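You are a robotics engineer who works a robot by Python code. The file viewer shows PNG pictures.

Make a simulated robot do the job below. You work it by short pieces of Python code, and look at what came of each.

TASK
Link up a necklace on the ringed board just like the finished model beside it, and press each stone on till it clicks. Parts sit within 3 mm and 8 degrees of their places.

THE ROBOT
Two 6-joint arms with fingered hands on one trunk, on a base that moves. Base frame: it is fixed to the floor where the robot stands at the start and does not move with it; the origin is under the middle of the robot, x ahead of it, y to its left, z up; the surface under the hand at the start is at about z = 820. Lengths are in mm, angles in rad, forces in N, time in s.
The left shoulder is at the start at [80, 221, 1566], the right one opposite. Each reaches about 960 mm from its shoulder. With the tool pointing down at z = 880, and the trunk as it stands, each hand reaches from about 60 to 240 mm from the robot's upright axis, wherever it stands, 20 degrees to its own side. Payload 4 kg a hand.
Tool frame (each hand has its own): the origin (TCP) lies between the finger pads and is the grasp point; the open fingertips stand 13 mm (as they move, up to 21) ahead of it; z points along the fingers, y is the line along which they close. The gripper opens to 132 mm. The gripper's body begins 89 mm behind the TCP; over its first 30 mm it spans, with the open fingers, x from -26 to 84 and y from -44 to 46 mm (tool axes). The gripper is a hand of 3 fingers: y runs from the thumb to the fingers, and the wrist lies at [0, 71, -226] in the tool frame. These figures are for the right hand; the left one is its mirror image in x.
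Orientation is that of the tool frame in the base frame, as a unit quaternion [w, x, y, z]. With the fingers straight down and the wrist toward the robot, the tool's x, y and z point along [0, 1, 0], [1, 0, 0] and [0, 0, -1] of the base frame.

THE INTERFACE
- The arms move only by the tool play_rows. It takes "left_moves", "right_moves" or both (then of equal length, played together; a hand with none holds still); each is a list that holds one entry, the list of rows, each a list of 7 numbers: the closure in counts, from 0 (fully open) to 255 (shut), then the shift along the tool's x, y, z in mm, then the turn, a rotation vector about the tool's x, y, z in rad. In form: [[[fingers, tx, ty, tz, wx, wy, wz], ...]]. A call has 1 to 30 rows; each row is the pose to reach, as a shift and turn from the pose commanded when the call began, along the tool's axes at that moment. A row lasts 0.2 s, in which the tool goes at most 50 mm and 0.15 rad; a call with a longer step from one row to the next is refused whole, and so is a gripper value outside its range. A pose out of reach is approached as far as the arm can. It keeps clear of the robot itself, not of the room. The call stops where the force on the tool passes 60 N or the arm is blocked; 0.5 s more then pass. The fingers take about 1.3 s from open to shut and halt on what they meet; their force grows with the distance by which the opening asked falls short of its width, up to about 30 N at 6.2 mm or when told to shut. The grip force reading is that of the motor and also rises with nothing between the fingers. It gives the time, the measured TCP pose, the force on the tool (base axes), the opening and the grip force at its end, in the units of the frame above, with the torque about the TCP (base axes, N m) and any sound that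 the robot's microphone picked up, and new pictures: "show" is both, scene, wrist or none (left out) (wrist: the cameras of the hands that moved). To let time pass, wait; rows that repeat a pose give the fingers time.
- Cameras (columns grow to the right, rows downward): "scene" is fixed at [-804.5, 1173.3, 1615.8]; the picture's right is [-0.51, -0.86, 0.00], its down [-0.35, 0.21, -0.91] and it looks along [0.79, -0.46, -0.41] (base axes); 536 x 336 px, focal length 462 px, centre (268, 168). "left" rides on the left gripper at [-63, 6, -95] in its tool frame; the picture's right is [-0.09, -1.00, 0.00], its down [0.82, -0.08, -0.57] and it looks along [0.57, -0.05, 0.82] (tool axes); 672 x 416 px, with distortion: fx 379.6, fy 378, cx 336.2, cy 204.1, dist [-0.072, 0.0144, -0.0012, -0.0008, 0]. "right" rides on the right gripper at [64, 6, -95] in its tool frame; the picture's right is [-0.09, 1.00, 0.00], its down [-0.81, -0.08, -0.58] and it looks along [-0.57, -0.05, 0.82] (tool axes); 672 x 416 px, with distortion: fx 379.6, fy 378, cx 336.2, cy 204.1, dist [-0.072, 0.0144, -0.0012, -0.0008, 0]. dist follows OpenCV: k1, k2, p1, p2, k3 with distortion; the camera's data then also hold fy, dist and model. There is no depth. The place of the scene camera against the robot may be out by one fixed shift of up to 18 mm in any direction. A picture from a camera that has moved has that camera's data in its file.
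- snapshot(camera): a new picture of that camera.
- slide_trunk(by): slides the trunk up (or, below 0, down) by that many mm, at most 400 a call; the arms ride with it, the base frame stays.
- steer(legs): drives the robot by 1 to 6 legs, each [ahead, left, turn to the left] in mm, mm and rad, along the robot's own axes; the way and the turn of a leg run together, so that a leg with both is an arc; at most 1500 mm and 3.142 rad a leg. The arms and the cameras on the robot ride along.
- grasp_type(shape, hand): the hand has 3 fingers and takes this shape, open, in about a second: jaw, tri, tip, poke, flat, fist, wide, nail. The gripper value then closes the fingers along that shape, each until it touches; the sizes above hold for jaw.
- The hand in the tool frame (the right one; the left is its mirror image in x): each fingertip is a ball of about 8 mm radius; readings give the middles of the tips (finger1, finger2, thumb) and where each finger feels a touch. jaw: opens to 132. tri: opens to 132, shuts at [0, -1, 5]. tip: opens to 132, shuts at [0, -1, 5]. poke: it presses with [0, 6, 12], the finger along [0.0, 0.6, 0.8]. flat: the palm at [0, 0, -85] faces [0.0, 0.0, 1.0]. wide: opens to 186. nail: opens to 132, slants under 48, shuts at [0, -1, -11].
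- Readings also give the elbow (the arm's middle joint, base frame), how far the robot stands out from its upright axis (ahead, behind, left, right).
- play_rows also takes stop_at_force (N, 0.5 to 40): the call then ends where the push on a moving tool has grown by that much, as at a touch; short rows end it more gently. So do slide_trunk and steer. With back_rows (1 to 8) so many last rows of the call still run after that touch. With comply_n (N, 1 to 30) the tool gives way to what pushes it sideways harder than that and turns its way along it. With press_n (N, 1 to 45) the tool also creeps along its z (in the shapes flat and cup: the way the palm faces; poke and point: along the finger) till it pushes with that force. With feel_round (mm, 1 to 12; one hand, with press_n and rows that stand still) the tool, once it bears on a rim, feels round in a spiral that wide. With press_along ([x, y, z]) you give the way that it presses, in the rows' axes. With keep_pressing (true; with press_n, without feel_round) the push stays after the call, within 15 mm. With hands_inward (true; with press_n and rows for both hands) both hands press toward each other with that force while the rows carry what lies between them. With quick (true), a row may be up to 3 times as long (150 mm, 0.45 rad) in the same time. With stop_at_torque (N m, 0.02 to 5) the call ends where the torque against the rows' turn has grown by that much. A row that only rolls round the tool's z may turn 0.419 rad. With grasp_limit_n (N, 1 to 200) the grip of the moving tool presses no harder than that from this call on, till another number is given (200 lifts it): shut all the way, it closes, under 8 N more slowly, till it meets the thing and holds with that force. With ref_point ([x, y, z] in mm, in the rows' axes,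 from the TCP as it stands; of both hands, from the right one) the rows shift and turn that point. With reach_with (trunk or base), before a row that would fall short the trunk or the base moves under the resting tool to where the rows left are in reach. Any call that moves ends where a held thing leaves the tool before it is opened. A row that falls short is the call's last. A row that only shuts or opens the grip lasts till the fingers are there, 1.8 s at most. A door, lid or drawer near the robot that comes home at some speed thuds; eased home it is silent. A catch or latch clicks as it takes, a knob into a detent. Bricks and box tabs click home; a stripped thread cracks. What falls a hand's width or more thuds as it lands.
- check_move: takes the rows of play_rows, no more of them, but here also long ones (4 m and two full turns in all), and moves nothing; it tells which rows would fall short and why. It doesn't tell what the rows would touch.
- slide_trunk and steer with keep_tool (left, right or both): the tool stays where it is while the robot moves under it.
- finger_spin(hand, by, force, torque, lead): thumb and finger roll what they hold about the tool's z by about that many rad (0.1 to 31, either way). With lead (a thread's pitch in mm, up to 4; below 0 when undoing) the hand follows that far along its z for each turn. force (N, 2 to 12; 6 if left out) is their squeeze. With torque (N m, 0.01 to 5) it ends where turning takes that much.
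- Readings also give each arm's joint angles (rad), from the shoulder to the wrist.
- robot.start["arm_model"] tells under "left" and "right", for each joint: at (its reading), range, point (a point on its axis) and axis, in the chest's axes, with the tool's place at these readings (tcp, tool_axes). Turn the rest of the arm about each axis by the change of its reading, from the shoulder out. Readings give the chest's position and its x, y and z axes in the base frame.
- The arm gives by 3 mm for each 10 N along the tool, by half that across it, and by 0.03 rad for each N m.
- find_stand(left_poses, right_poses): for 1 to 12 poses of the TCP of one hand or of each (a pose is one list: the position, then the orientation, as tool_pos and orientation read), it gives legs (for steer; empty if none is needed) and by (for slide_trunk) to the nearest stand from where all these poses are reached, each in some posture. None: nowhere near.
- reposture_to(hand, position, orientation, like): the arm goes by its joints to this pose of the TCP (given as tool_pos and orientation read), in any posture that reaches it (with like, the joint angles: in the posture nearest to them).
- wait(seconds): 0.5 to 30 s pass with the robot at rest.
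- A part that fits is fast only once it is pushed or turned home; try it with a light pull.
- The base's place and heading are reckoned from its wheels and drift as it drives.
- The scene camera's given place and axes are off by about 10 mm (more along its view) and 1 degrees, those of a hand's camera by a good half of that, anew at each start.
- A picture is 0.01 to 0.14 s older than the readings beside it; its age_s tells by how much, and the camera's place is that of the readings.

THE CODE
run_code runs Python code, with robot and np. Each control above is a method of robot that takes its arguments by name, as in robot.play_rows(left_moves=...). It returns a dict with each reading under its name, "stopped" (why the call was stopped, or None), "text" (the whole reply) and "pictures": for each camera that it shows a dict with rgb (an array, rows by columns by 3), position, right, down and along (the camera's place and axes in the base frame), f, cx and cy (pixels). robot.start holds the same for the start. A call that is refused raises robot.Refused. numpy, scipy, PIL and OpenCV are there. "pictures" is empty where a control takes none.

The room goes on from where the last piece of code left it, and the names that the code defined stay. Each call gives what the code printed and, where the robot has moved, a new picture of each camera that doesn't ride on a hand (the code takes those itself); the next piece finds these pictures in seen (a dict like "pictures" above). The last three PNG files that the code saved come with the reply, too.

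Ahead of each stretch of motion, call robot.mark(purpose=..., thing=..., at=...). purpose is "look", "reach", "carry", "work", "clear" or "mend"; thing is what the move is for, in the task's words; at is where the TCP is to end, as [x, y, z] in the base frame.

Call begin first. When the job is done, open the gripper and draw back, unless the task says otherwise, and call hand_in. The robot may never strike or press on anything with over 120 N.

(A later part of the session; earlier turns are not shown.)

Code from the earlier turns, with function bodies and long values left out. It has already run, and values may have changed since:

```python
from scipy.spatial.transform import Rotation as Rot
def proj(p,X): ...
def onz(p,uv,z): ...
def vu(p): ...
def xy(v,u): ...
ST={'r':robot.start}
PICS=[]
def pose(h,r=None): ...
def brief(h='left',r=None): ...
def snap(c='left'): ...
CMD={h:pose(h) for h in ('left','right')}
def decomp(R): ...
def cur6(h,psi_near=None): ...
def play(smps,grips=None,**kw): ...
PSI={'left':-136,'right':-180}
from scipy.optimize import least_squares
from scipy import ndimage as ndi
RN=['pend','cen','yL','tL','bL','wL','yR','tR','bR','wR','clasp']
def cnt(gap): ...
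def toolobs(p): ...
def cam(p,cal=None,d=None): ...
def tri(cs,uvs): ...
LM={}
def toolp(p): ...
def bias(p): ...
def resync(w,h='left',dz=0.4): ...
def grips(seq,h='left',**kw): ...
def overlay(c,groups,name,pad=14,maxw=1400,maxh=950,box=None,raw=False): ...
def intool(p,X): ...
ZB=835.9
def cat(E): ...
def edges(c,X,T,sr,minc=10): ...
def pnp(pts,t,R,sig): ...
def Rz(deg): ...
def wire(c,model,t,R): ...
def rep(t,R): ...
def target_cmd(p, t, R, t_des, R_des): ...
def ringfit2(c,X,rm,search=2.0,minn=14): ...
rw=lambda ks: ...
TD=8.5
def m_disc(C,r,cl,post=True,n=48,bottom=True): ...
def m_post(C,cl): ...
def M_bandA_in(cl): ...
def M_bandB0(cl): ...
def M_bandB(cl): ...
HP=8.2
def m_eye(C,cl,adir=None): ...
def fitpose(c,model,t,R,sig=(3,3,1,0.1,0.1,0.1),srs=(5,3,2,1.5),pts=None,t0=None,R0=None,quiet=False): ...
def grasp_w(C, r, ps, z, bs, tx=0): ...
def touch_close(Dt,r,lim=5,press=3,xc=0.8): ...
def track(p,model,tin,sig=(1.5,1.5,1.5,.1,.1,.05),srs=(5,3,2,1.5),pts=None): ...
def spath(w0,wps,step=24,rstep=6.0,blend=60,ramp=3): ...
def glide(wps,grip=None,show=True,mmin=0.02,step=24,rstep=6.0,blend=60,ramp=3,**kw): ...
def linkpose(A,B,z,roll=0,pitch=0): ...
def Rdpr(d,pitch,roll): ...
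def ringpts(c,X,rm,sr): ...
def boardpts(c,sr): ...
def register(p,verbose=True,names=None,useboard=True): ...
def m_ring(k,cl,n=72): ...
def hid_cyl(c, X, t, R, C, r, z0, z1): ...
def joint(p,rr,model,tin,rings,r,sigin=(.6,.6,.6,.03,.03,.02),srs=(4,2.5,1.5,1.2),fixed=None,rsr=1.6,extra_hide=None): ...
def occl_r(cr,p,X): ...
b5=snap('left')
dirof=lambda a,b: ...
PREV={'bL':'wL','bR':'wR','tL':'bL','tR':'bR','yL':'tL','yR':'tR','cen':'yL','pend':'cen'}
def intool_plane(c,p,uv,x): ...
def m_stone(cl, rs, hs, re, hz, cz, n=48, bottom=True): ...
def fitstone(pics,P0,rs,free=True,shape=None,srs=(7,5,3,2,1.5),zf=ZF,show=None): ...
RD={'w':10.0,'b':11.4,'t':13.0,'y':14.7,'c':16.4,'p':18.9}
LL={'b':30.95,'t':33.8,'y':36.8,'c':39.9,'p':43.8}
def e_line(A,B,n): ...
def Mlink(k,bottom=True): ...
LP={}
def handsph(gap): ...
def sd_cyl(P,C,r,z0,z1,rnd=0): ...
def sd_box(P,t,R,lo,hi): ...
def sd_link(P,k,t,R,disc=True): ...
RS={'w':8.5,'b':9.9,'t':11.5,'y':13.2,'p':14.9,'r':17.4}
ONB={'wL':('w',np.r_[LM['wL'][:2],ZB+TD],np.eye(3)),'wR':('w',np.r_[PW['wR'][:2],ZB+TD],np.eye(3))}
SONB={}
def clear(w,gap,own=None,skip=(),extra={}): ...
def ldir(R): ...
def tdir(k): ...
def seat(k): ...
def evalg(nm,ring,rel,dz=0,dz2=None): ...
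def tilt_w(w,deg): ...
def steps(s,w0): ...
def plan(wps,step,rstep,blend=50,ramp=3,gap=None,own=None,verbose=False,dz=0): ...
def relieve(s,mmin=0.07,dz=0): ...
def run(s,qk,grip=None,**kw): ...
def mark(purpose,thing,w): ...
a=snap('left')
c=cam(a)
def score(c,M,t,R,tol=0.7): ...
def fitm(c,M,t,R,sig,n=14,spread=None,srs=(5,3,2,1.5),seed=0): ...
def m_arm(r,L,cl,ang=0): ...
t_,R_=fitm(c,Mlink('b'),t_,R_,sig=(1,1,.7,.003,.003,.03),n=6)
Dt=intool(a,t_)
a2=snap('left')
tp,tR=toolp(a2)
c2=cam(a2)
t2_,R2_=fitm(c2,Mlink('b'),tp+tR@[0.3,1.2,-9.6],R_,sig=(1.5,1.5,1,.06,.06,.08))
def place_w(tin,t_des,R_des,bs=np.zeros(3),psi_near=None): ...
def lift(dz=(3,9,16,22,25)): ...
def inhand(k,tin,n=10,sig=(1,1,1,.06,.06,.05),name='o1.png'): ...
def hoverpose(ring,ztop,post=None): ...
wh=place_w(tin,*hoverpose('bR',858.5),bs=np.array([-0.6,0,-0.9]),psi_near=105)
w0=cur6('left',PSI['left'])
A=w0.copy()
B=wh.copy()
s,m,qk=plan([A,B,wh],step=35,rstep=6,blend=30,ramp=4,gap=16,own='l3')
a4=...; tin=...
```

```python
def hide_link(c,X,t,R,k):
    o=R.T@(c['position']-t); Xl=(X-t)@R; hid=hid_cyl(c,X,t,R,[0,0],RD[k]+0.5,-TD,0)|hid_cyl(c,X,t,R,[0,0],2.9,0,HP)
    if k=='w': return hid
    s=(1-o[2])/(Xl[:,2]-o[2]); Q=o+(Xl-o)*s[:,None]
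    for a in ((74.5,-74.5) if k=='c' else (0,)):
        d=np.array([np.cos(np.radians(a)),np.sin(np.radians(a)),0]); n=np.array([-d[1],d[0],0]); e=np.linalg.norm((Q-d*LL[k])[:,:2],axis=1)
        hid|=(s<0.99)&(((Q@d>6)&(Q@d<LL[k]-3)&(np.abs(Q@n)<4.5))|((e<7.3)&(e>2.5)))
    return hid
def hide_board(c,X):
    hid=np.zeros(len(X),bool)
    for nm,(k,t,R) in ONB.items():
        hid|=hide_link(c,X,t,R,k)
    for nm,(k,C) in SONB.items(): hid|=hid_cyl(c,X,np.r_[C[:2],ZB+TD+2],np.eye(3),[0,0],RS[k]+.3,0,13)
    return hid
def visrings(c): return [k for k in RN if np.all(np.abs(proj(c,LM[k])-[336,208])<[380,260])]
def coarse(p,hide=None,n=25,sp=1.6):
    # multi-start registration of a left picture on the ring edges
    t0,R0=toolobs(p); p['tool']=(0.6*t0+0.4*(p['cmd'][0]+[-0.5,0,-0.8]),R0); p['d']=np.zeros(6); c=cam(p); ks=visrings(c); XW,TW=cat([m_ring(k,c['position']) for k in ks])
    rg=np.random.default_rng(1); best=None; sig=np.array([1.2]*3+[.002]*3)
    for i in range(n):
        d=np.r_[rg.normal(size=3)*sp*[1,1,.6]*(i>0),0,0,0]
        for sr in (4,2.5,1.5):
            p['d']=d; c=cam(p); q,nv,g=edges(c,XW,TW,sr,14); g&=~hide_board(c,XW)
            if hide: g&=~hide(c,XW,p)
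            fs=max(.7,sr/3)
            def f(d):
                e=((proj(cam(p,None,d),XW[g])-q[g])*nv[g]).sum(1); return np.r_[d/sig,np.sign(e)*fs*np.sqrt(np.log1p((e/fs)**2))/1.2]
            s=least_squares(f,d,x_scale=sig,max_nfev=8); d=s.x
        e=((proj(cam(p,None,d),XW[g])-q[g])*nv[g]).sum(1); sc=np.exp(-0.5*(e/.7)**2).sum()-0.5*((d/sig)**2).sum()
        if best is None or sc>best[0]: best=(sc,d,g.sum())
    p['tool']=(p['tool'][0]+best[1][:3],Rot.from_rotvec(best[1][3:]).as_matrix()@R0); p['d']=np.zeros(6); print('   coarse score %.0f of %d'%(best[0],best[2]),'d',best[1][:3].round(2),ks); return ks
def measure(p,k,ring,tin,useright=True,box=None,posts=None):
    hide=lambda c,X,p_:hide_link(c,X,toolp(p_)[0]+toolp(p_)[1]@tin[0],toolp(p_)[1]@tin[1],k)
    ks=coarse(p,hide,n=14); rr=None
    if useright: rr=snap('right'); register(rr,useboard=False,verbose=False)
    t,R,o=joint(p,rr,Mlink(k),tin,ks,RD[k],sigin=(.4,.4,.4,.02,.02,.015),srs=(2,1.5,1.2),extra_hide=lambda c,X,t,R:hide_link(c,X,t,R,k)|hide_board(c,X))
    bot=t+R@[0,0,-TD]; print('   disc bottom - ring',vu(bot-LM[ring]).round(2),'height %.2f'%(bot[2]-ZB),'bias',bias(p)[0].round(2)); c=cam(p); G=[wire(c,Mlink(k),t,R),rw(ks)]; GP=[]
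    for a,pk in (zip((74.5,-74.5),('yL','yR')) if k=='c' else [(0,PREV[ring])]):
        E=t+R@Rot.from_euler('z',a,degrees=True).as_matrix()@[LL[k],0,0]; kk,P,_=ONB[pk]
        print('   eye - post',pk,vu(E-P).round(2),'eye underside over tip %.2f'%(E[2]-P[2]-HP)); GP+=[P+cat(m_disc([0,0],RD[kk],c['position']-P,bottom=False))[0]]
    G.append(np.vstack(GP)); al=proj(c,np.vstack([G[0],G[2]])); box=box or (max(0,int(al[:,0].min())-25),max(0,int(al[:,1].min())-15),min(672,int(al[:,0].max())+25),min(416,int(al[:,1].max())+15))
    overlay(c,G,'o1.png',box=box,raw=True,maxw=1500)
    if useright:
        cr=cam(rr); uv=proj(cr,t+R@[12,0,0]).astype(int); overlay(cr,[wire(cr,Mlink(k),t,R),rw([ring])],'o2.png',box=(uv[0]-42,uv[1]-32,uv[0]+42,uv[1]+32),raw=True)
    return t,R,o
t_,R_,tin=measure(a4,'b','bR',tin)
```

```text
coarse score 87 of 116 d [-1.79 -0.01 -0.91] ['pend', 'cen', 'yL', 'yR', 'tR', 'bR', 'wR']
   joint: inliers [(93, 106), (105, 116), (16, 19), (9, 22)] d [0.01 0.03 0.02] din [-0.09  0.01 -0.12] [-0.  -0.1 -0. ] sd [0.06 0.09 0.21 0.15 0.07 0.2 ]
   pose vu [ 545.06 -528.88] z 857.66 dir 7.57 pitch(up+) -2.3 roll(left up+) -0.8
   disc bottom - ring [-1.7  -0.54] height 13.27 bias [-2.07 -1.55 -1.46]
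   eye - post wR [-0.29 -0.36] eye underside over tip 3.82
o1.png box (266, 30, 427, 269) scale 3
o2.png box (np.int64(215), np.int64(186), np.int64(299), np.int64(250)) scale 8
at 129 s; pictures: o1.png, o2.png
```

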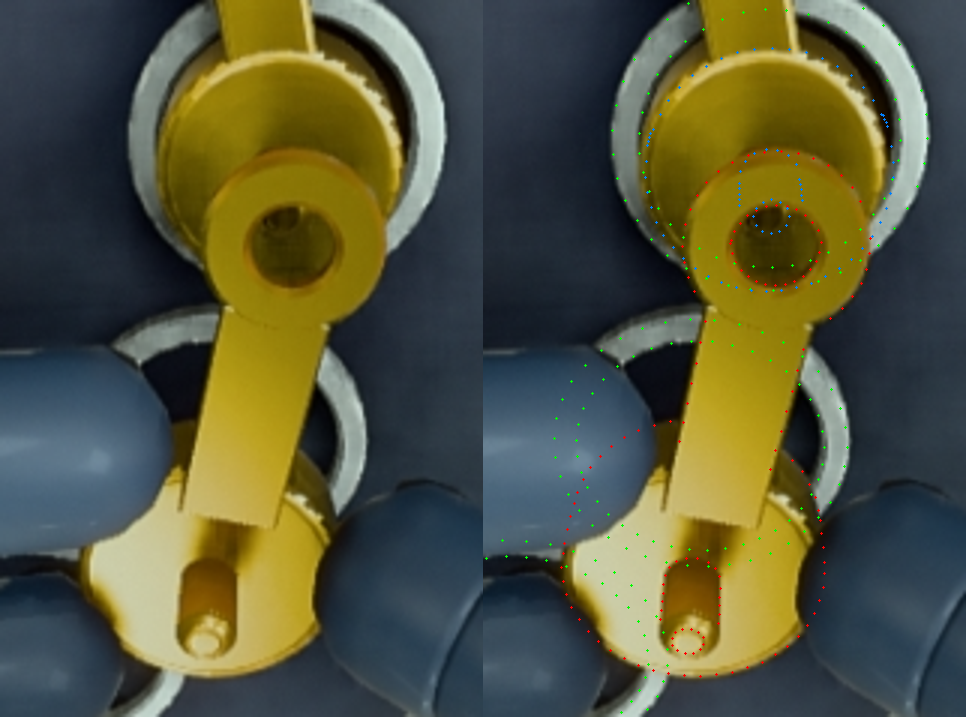

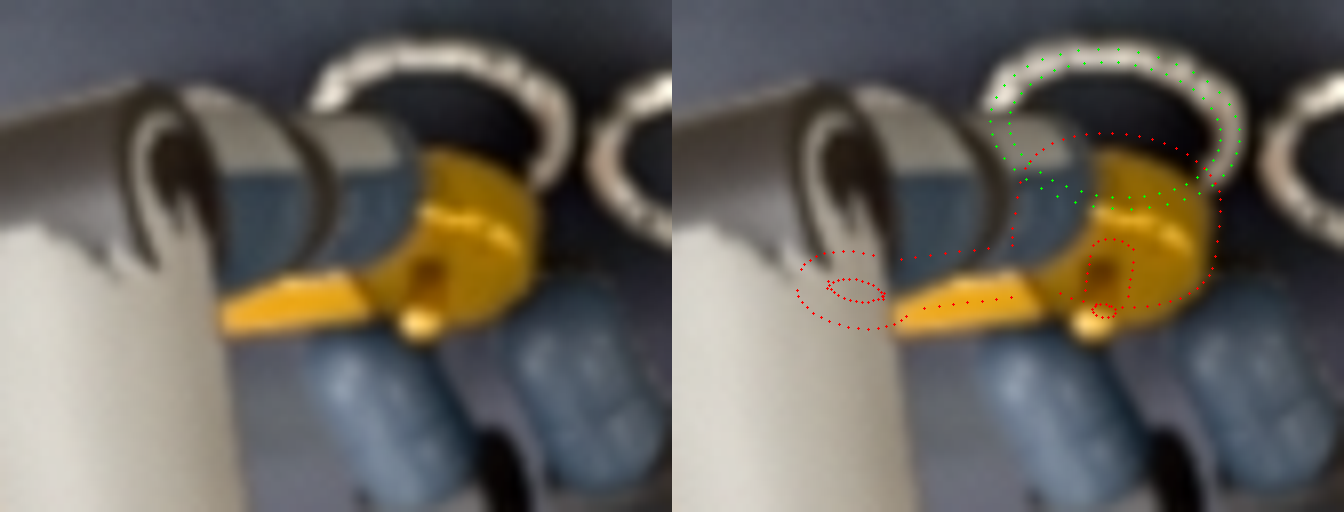

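```python
def tipblob(cr,X,sr=4.0):
    uv=proj(cr,X); g=cr['rgb'].astype(float); v=g[...,2]*1.0+g[...,1]*0.6+g[...,0]*0.3; gold=(g[...,0]-g[...,2]>35)|(g[...,0]>235)
    v=ndi.gaussian_filter(v,0.9)-ndi.gaussian_filter(v,3.0); ys,xs=np.mgrid[:v.shape[0],:v.shape[1]]; d=np.hypot(xs-uv[0],ys-uv[1])
    vv=np.where((d<sr)&gold,v*np.exp(-0.5*(d/sr)**2),-9); j=np.unravel_index(vv.argmax(),vv.shape)
    m=np.hypot(xs-j[1],ys-j[0])<3.1; w=np.clip(v-0.4*v[j],0,None)*m
    return np.array([(w*xs).sum(),(w*ys).sum()])/w.sum()+[0,0.3],v[j]
def joint(p,rr,model,tin,rings,r,sigin=(.6,.6,.6,.03,.03,.02),srs=(4,2.5,1.5,1.2),extra_hide=None,tip=None,s0=0.0,ssig=0.012):
    sig=np.r_[[.8]*3+[.002]*3,sigin,ssig]; x=np.zeros(13); t0,R0=p.get('tool') or p.setdefault('tool',toolobs(p)); cr=cam(rr) if rr is not None else None
    p['d']=np.zeros(6); oc=intool(p,cam(p)['position'])
    def P_(x):
        tp=t0+x[:3]; tR=Rot.from_rotvec(x[3:6]).as_matrix()@R0
        return tp+tR@(oc+(tin[0]+x[6:9]-oc)*(1+x[12])), tR@Rot.from_rotvec(x[9:12]).as_matrix()@tin[1]
    rob=lambda e,fs:np.sign(e)*fs*np.sqrt(np.log1p((e/fs)**2)); x[12]=s0
    for it,sr in enumerate(srs):
        p['d']=x[:6].copy(); c=cam(p); t,R=P_(x)
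        Xl,Tl=model(R.T@(c['position']-t)); q,nv,g=edges(c,t+(1+x[12])*Xl@R.T,Tl@R.T,min(sr,2)); Xl,q,nv=Xl[g],q[g],nv[g]
        XW,TW=cat([m_ring(k,c['position']) for k in rings]); q2,n2,g=edges(c,XW,TW,sr,12)
        if extra_hide: g&=~extra_hide(c,XW,t,R)
        XW,q2,n2=XW[g],q2[g],n2[g]; bp=boardpts(c,sr*1.8); user=cr is not None and (it>0 or tip is None)
        if user:
            Xr,Tr=model(R.T@(cr['position']-t)); q3,n3,g=edges(cr,t+Xr@R.T,Tr@R.T,1.3,25); g&=~occl_r(cr,p,t+Xr@R.T); Xr,q3,n3=Xr[g],q3[g],n3[g]
        def parts(x):
            c=cam(p,None,x[:6]); t,R=P_(x)
            o=[((proj(c,t+(1+x[12])*Xl@R.T)-q)*nv).sum(1),((proj(c,XW)-q2)*n2).sum(1),np.concatenate([np.zeros(0)]+[((onz(c,qq,ZB)-A)@n)*2 for j,A,n,qq in bp])]
            o.append(((proj(cr,t+Xr@R.T)-q3)*n3).sum(1) if user else np.zeros(0)); o.append(proj(cr,t+R@[0,0,HP])-tip if tip is not None else np.zeros(0)); return o
        fs=max(0.7,sr/2.5); xp=np.r_[np.zeros(12),s0]
        def f(x):
            a,b_,c_,d_,e_=parts(x); return np.r_[(x-xp)/sig,rob(a,.7)/1.5,rob(b_,fs)/1.5,rob(c_,fs)/2,rob(d_,.5)/1.3,e_/0.3]
        s=least_squares(f,x,x_scale=sig); x=s.x
    p['d']=x[:6].copy(); t,R=P_(x); tp,tR=toolp(p); JS['s']=x[12]; JS['tin1']=(tin[0]+x[6:9],tR.T@R)
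    print('   joint: inliers',[(int((np.abs(e)<0.8).sum()),len(e)) for e in parts(x)[:4]],'tip res',parts(x)[4].round(2),'d',x[:3].round(2),'din',x[6:9].round(2),np.degrees(x[9:12]).round(1),'scale %.4f'%x[12]); rep(t,R)
    return t,R,JS['tin1']
JS={'s':0.0}
def measure(p,k,ring,tin,useright=True,usetip=True,box=None,s0=-0.012,tip=None,ssig=0.012):
    hide=lambda c,X,p_:hide_link(c,X,toolp(p_)[0]+toolp(p_)[1]@tin[0],toolp(p_)[1]@tin[1],k)
    ks=coarse(p,hide,n=12); rr=None
    if useright:
        rr=snap('right'); register(rr,useboard=False,verbose=False); tp,tR=toolp(p); oc=cam(p)['position']; X=oc+(tp+tR@(tin[0]+tin[1]@[0,0,HP])-oc)*(1+s0)
        if usetip and tip is None:
            if occl_r(cam(rr),p,X[None])[0]: print('   tip hidden from the right')
            else: tip,st=tipblob(cam(rr),X); print('   tip blob',tip.round(2),'strength %.0f'%st,'predicted',proj(cam(rr),X).round(2))
    t,R,o=joint(p,rr,Mlink(k),tin,ks,RD[k],sigin=(.4,.4,.4,.03,.03,.015),srs=(2,1.5,1.2),extra_hide=lambda c,X,t,R:hide_link(c,X,t,R,k)|hide_board(c,X),tip=tip,s0=s0,ssig=ssig)
    bot=t+R@[0,0,-TD]; print('   disc bottom - ring',vu(bot-LM[ring]).round(2),'height %.2f'%(bot[2]-ZB),'bias',bias(p)[0].round(2)); c=cam(p); sc=1+JS['s']; G=[t+(wire(c,Mlink(k),t,R)-t)*sc,rw(ks)]; GP=[]
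    for a,pk in (zip((74.5,-74.5),('yL','yR')) if k=='c' else [(0,PREV[ring])]):
        E=t+R@Rot.from_euler('z',a,degrees=True).as_matrix()@[LL[k]*sc,0,0]; kk,P,_=ONB[pk]
        print('   eye - post',pk,vu(E-P).round(2),'eye underside over tip %.2f'%(E[2]-P[2]-HP)); GP+=[P+cat(m_disc([0,0],RD[kk],c['position']-P,bottom=False))[0]]
    G.append(np.vstack(GP)); al=proj(c,np.vstack([G[0],G[2]])); box=box or (max(0,int(al[:,0].min())-25),max(0,int(al[:,1].min())-15),min(672,int(al[:,0].max())+25),min(416,int(al[:,1].max())+15))
    overlay(c,G,'o1.png',box=box,raw=True,maxw=1500)
    if useright:
        cr=cam(rr); uv=[int(x) for x in proj(cr,t+R@[12,0,0])]; overlay(cr,[wire(cr,Mlink(k),t,R),rw([ring])],'o2.png',box=(uv[0]-42,uv[1]-32,uv[0]+42,uv[1]+32),raw=True)
    return t,R,o
t_,R_,tin=measure(a4,'b','bR',tin)
```

```text
coarse score 87 of 116 d [-1.79 -0.01 -0.91] ['pend', 'cen', 'yL', 'yR', 'tR', 'bR', 'wR']
   tip blob [266.79 226.2 ] strength 117 predicted [267.77 225.29]
   joint: inliers [(92, 105), (102, 114), (15, 18), (41, 55)] tip res [0.1  0.17] d [ 0.    0.   -0.01] din [-0.01  0.   -0.01] [-0.2 -0.  -0. ] scale -0.0238
   pose vu [ 546.46 -528.49] z 859.45 dir 7.61 pitch(up+) -2.3 roll(left up+) -0.6
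   disc bottom - ring [-0.31 -0.12] height 15.06 bias [-2.07 -1.58 -1.5 ]
   eye - post wR [ 0.37 -0.05] eye underside over tip 5.64
o1.png box (266, 30, 427, 269) scale 3
o2.png box (213, 188, 297, 252) scale 8
at 129 s; pictures: o1.png, o2.png
```

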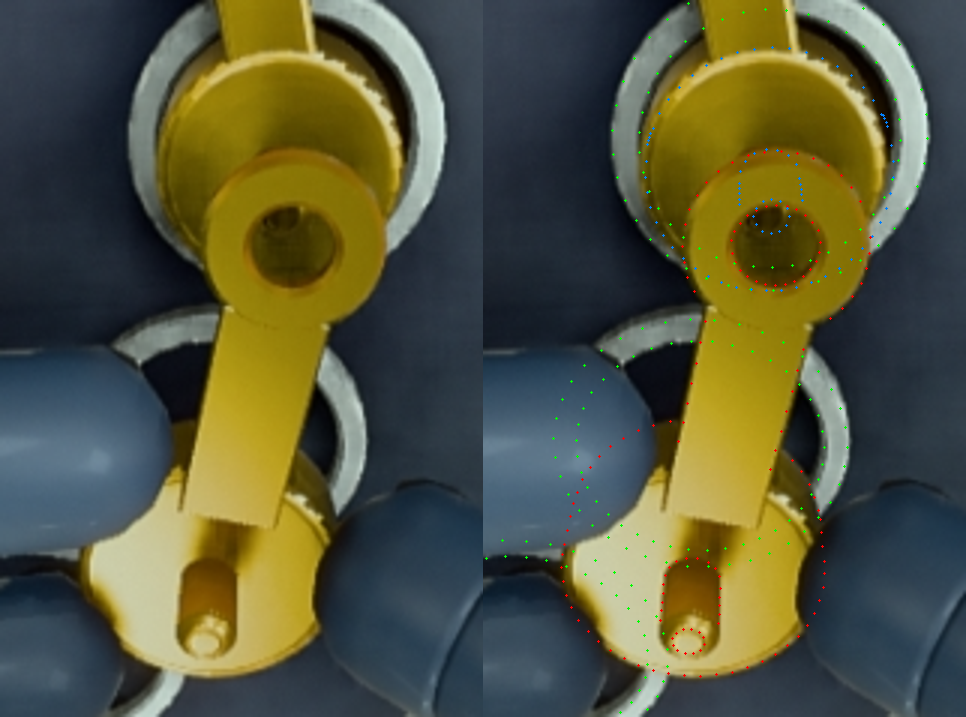

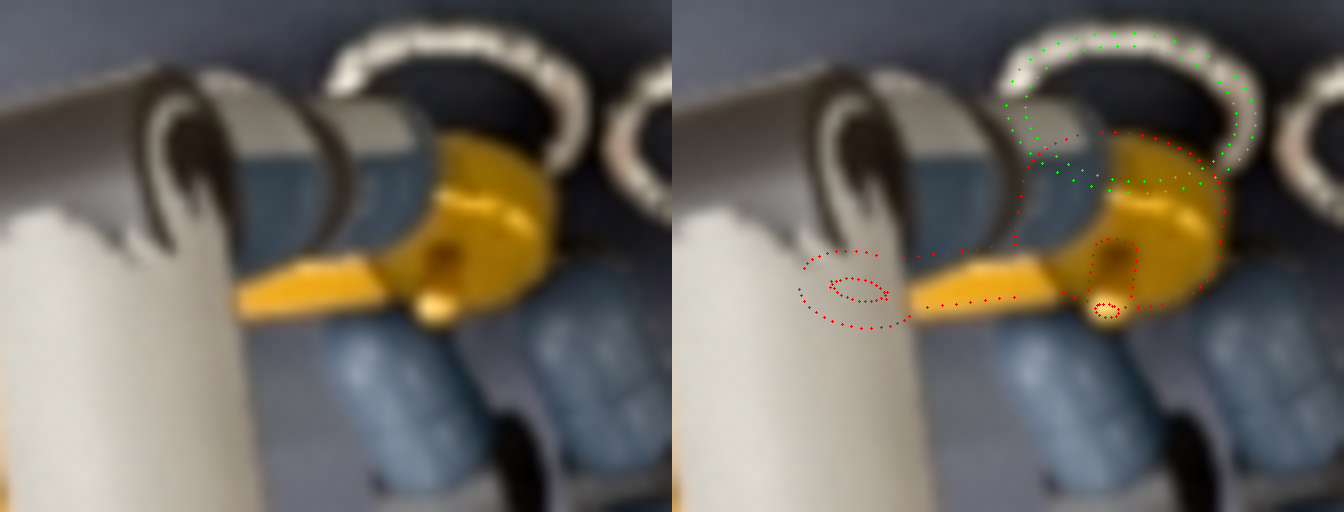

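```python
def lower(w1,dzs,force=3.0):
    s=np.array([w1]*len(dzs)); s[:,2]-=dzs; zb=pose('left')[0][2]-CMD['left'][0][2]
    r=play({'left':s},stop_at_force=force); PSI['left']=w1[3]; resync(w1,dz=-zb); brief(); return r
w1=cur6('left',PSI['left']); w1[:2]+=xy(0.0,0.1)
lower(w1,np.array([2,5,7.5,9.5,11.0]))
a5=snap('left'); t_,R_,tin=measure(a5,'b','bR',tin,s0=-0.02)
```

```text
left t=131.2 pos [761.9 -44.4 839.8] vu [ 549.7 -529.4] psi 103.9 zax [-0.031  0.011 -0.999] F [0.1, 0.5, -0.5] gap 13.5 gf 5.2 stopped None
   >> left_touch: [[-6.0, 8.2, -7.1], [7.1, 10.9, -5.4], [1.1, -10.1, -8.3]]
   coarse score 120 of 168 d [-2.34  0.71 -0.42] ['pend', 'cen', 'yL', 'yR', 'tR', 'bR', 'wR']
   tip blob [267.33 217.75] strength 98 predicted [267.48 218.27]
   joint: inliers [(81, 90), (138, 160), (21, 23), (39, 52)] tip res [0.06 0.38] d [ 0.02 -0.05 -0.15] din [-0.13 -0.03 -0.05] [-0.1  0.3 -0.1] scale -0.0179
   pose vu [ 547.32 -527.22] z 849.07 dir 7.57 pitch(up+) -2.6 roll(left up+) -0.5
   disc bottom - ring [0.5  1.16] height 4.68 bias [-2.09  0.09 -0.48]
   eye - post wR [1.41 1.23] eye underside over tip -4.93
o1.png box (266, 49, 435, 269) scale 4
o2.png box (214, 180, 298, 244) scale 8
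at 131 s; pictures: scene, o1.png, o2.png
```

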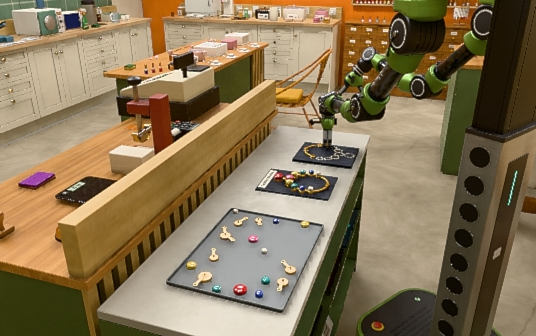

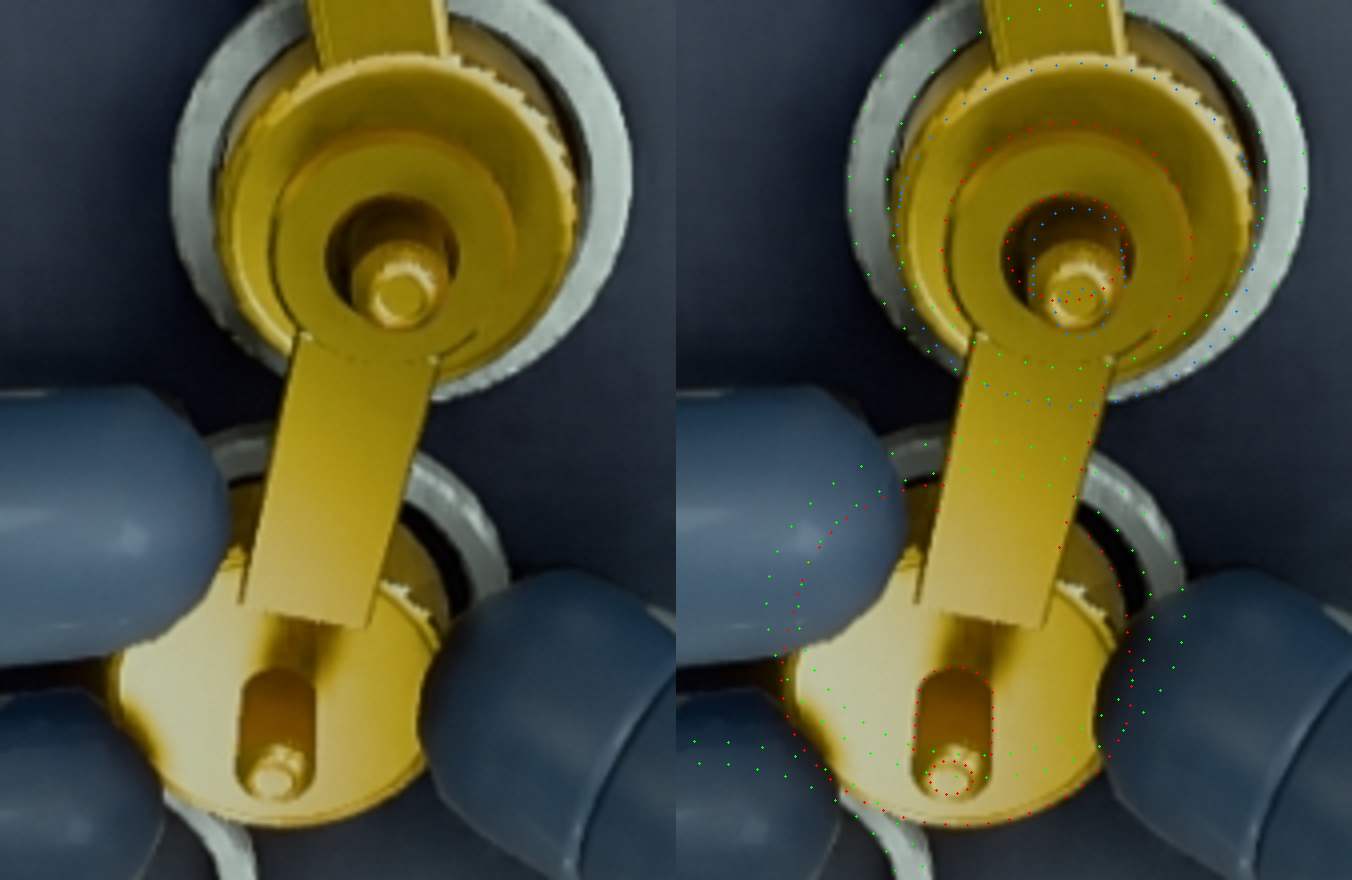

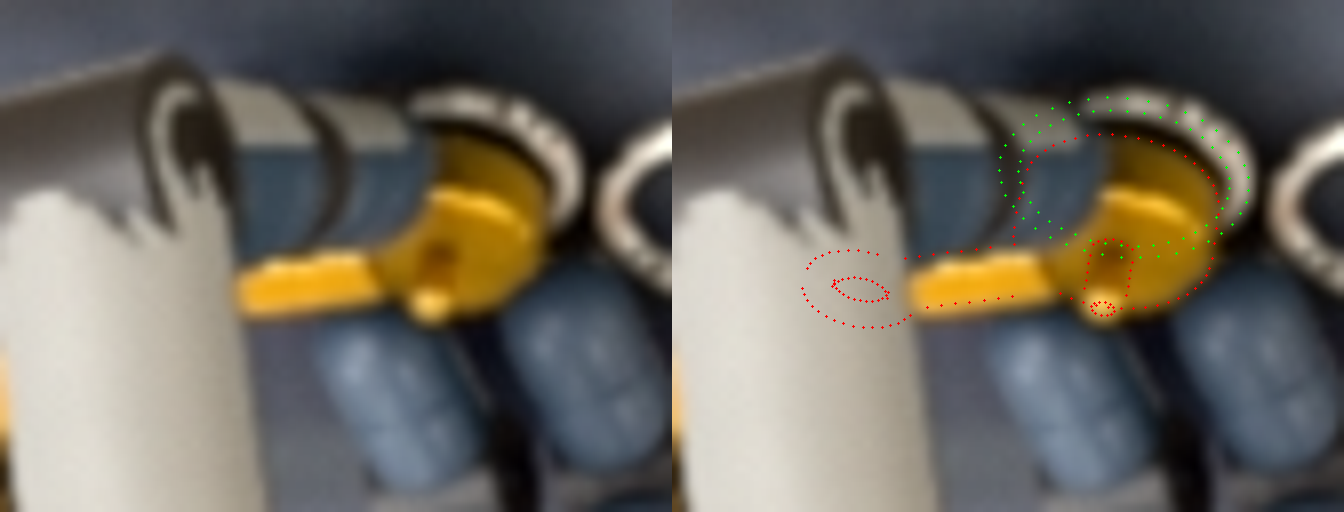

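```python
w1=cur6('left',PSI['left']); w1[:2]+=xy(-0.45,-0.95)
lower(w1,np.array([0.3,1.2,2.0,2.6]),force=2.5)
a6=snap('left'); t_,R_,tin=measure(a6,'b','bR',tin,s0=-0.02)
```

```text
left t=132.3 pos [762.8 -46.3 837.4] vu [ 549.2 -531.4] psi 103.9 zax [-0.031  0.011 -0.999] F [0.2, 0.0, 0.2] gap 13.5 gf 5.5 stopped None
   >> left_touch: [[-7.1, 8.2, -5.5], [6.8, 10.8, -5.6], [0.9, -10.3, -9.0]]
   coarse score 125 of 161 d [-1.3   1.46  0.06] ['pend', 'cen', 'yR', 'tR', 'bR', 'wR']
   tip blob [267.37 214.57] strength 102 predicted [266.24 215.75]
   joint: inliers [(90, 102), (135, 150), (21, 22), (31, 44)] tip res [-0.01  0.13] d [-0.03 -0.02 -0.12] din [0.15 0.03 0.14] [ 0.3 -0.7 -0.3] scale -0.0083
   pose vu [ 547.27 -528.78] z 846.47 dir 7.80 pitch(up+) -1.8 roll(left up+) -0.8
   disc bottom - ring [ 0.58 -0.44] height 2.07 bias [-0.93  0.49  0.38]
   eye - post wR [ 1.65 -0.17] eye underside over tip -7.11
o1.png box (266, 52, 429, 269) scale 4
o2.png box (214, 177, 298, 241) scale 8
at 132 s; pictures: scene, o1.png, o2.png
```

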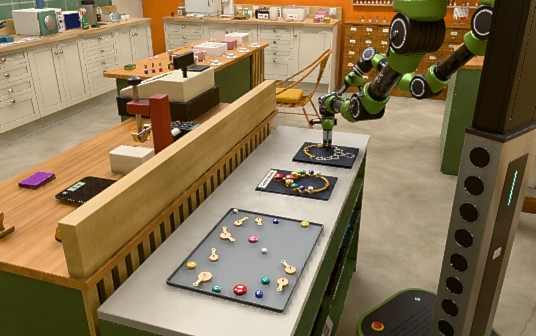

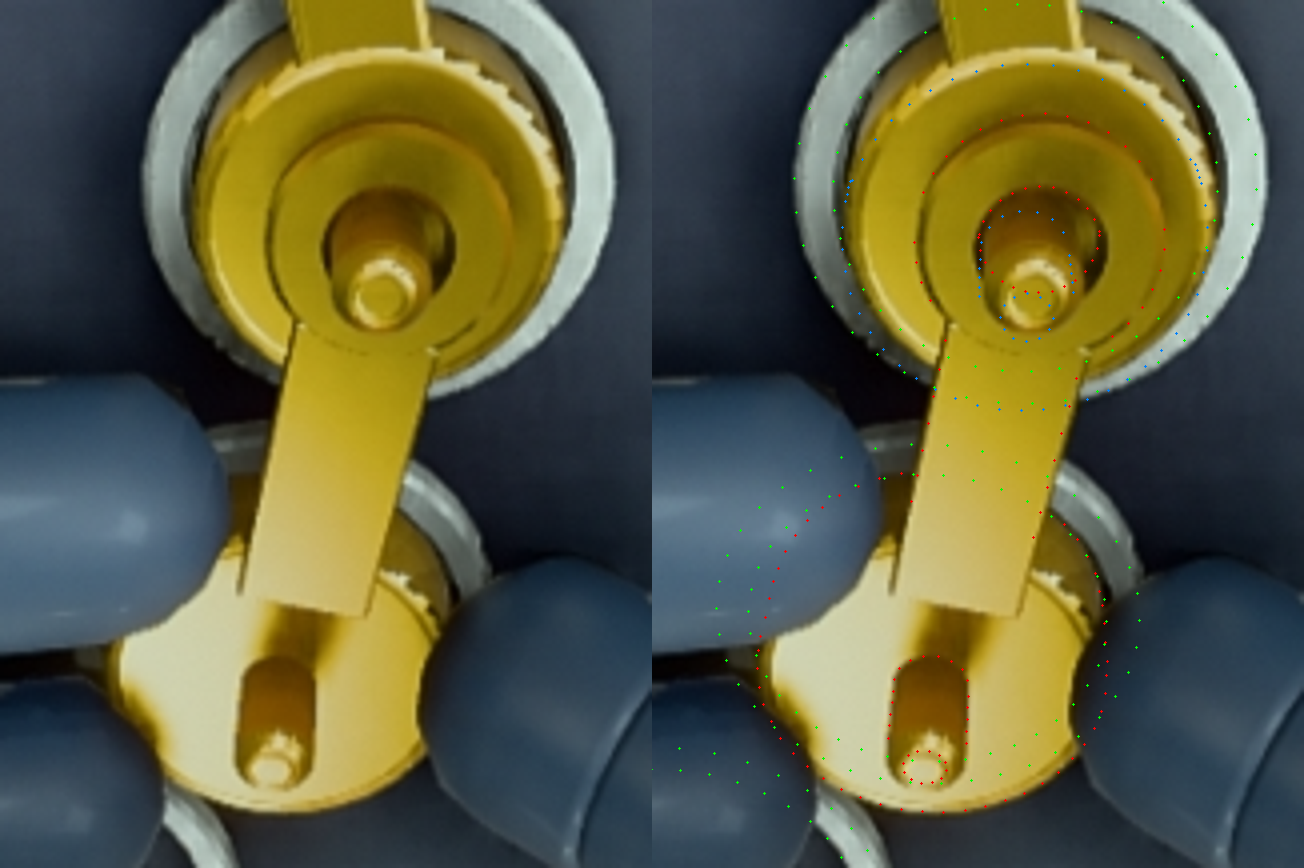

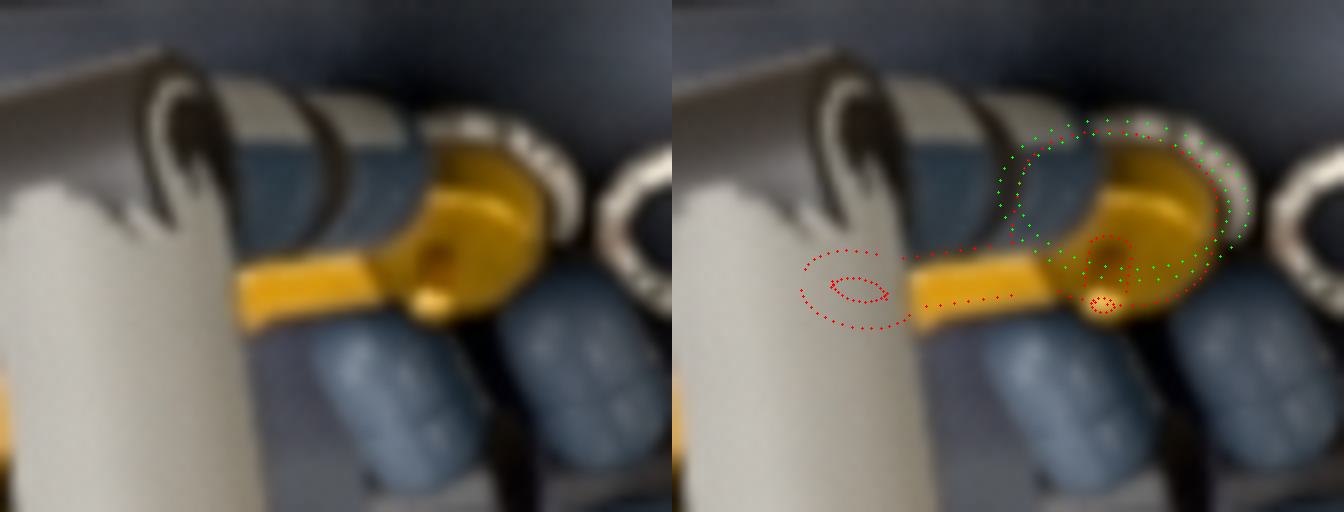

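```python
def release(k,ring,thing,gaps=None):
    mark('clear',thing,CMD['left'][0]); g=ST['r']['left_finger_gap']
    grips([cnt(x) for x in (gaps or (g+1,g+6,2*RD[k]+5))],grasp_limit_n=20); brief()
    return seated(k,ring)
def seated(k,ring):
    p=snap('left'); t,R=seat(ring); ks=coarse(p,lambda c,X,p_:hide_link(c,X,t,R,k),n=12); c=cam(p); M=Mlink(k,bottom=False)
    t,R=fitm(c,M,t,R,sig=(.8,.8,.8,.06,.06,.03),n=10); print('   disc - ring',vu(t-LM[ring]).round(2),'top over seat %.2f'%(t[2]-ZB-TD))
    G=[wire(c,M,t,R),rw(ks)]; al=proj(c,G[0]); overlay(c,G,'o1.png',box=(max(0,int(al[:,0].min())-25),max(0,int(al[:,1].min())-25),min(672,int(al[:,0].max())+25),min(416,int(al[:,1].max())+15)),raw=True,maxw=1500)
    rr=snap('right'); register(rr,useboard=False,verbose=False); cr=cam(rr); uv=[int(x) for x in proj(cr,t+R@[12,0,0])]; overlay(cr,[wire(cr,M,*seat(ring)),rw([ring])],'o2.png',box=(uv[0]-42,uv[1]-32,uv[0]+42,uv[1]+32),raw=True)
    t2,R2=fitm(c,M,np.r_[t[:2],ZB+TD],Rz(ldir(R)),sig=(.8,.8,.02,.001,.001,.03),n=5); ONB[ring]=(k,t2,R2); return p
a7=release('b','bR','link for a blue stone')
```

```text
left t=133.6 pos [762.8 -46.3 837.2] vu [ 549.2 -531.4] psi 103.9 zax [-0.031  0.011 -0.999] F [-0.4, 0.1, 0.5] gap 26.6 gf 0.1 stopped None
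   coarse score 183 of 251 d [-1.92  1.1  -0.55] ['pend', 'cen', 'yR', 'tR', 'bR', 'wR']
   score 96 of 147   pose vu [ 545.94 -528.94] z 844.61 dir 7.78 pitch(up+) 1.5 roll(left up+) -0.1
   disc - ring [-0.5  -0.45] top over seat 0.21
o1.png box (267, 58, 419, 266) scale 4
o2.png box (215, 176, 299, 240) scale 8
   score 94 of 145   pose vu [ 546.   -528.98] z 844.40 dir 7.91 pitch(up+) -0.0 roll(left up+) -0.0
at 134 s; pictures: scene, o1.png, o2.png
```

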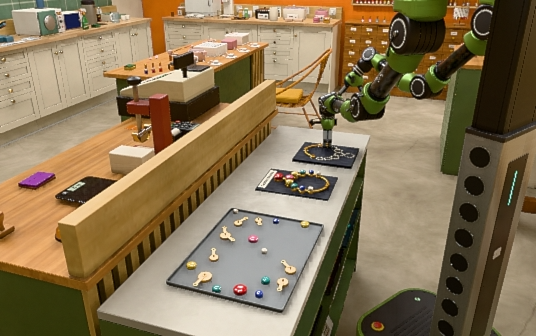

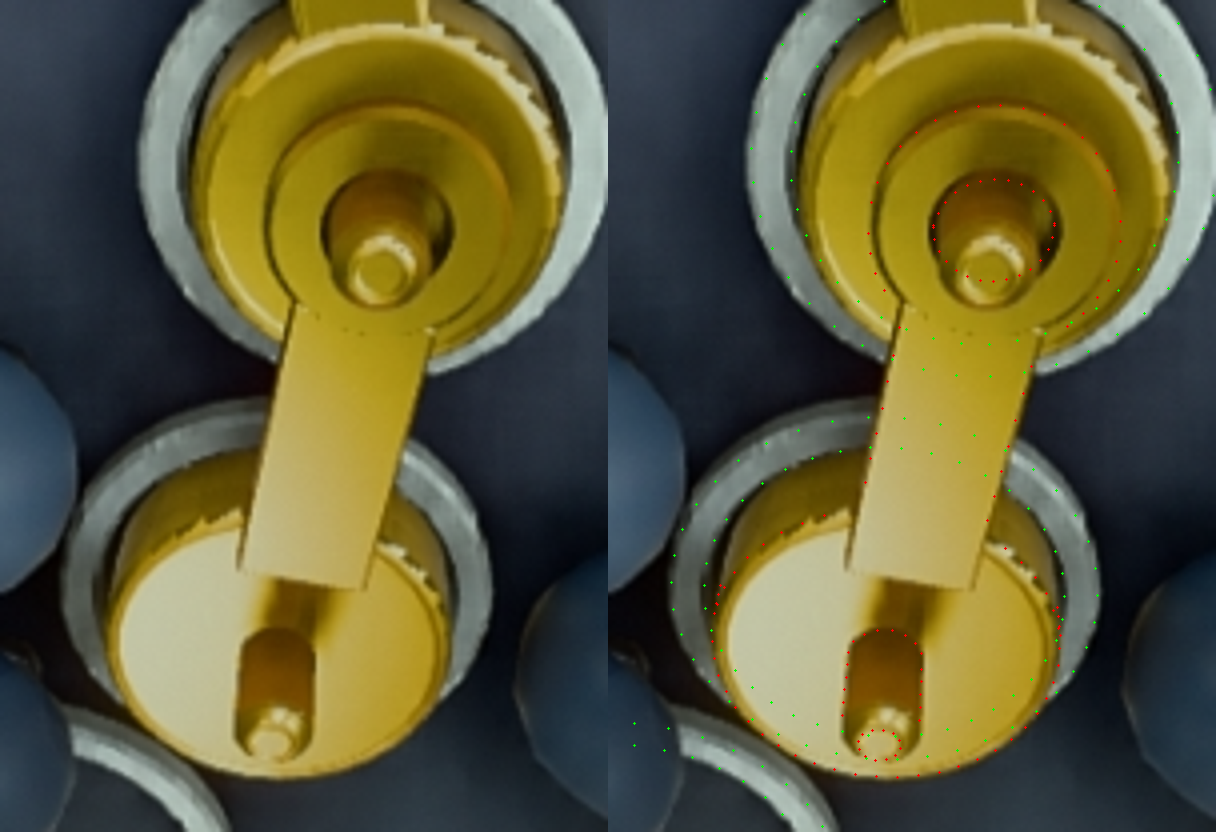

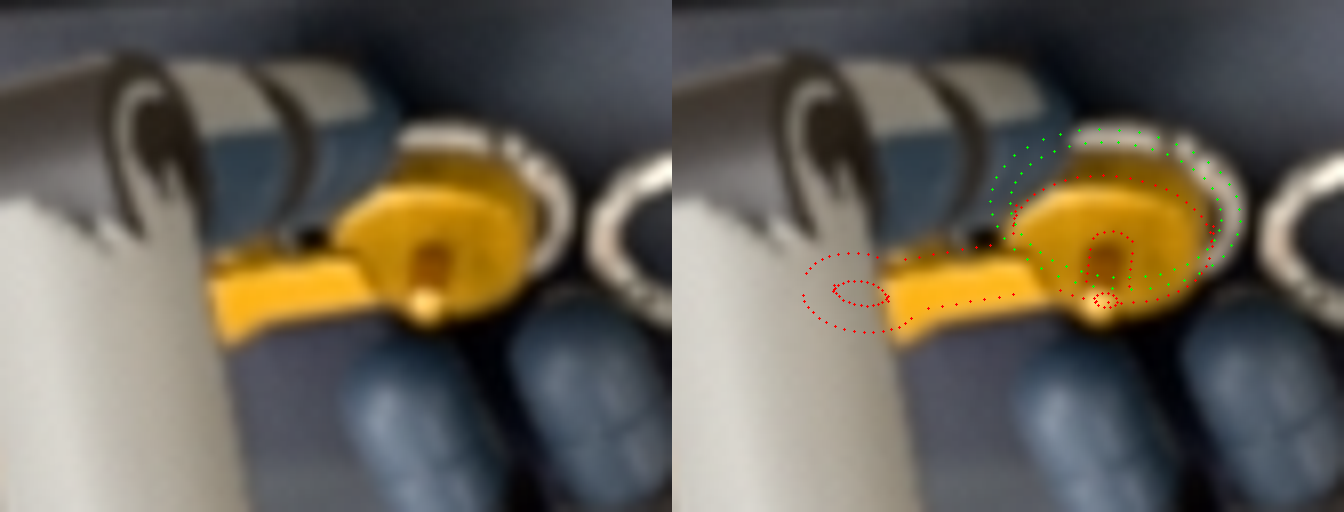

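```python
tp,tR=toolp(a7); t0_,R0_=ONB['bR'][1:]; ONBb=ONB.pop('bR')
t_,R_,_=measure(a7,'b','bR',(intool(a7,t0_),tR.T@R0_),s0=-0.015,ssig=0.02); ONB['bR']=ONBb
# white disc and band A's posts from the right camera's earlier and present pictures
rr=PICS[74]; cr=cam(rr); c5=cam(b5)
tipr,_=tipblob(cr,np.r_[LM['wR'][:2],854]); X=tri([cr,c5],[tipr,np.array([280+266/5-.5,120+565/5-.5])]); print('white tip',vu(X).round(2),X[2].round(2),proj(cr,X)-tipr)
```

```text
coarse score 182 of 251 d [-1.91  1.09 -0.56] ['pend', 'cen', 'yR', 'tR', 'bR', 'wR']
   tip blob [267.61 213.77] strength 113 predicted [268.11 213.8 ]
   joint: inliers [(109, 124), (199, 229), (22, 23), (47, 73)] tip res [0.06 0.35] d [ 0.06 -0.04 -0.14] din [-0.06  0.01 -0.09] [-0.5 -0.   0.1] scale -0.0191
   pose vu [ 547.24 -528.72] z 845.81 dir 7.82 pitch(up+) -0.1 roll(left up+) 0.5
   disc bottom - ring [ 0.77 -0.14] height 1.41 bias [-1.43  0.13 -0.34]
   eye - post wR [ 1.3  -0.15] eye underside over tip -6.85
o1.png box (267, 51, 431, 266) scale 4
o2.png box (214, 177, 298, 241) scale 8
white tip [ 576.72 -523.74] 853.87 [-0.00904331 -0.00319086]
at 134 s; pictures: o1.png, o2.png
```

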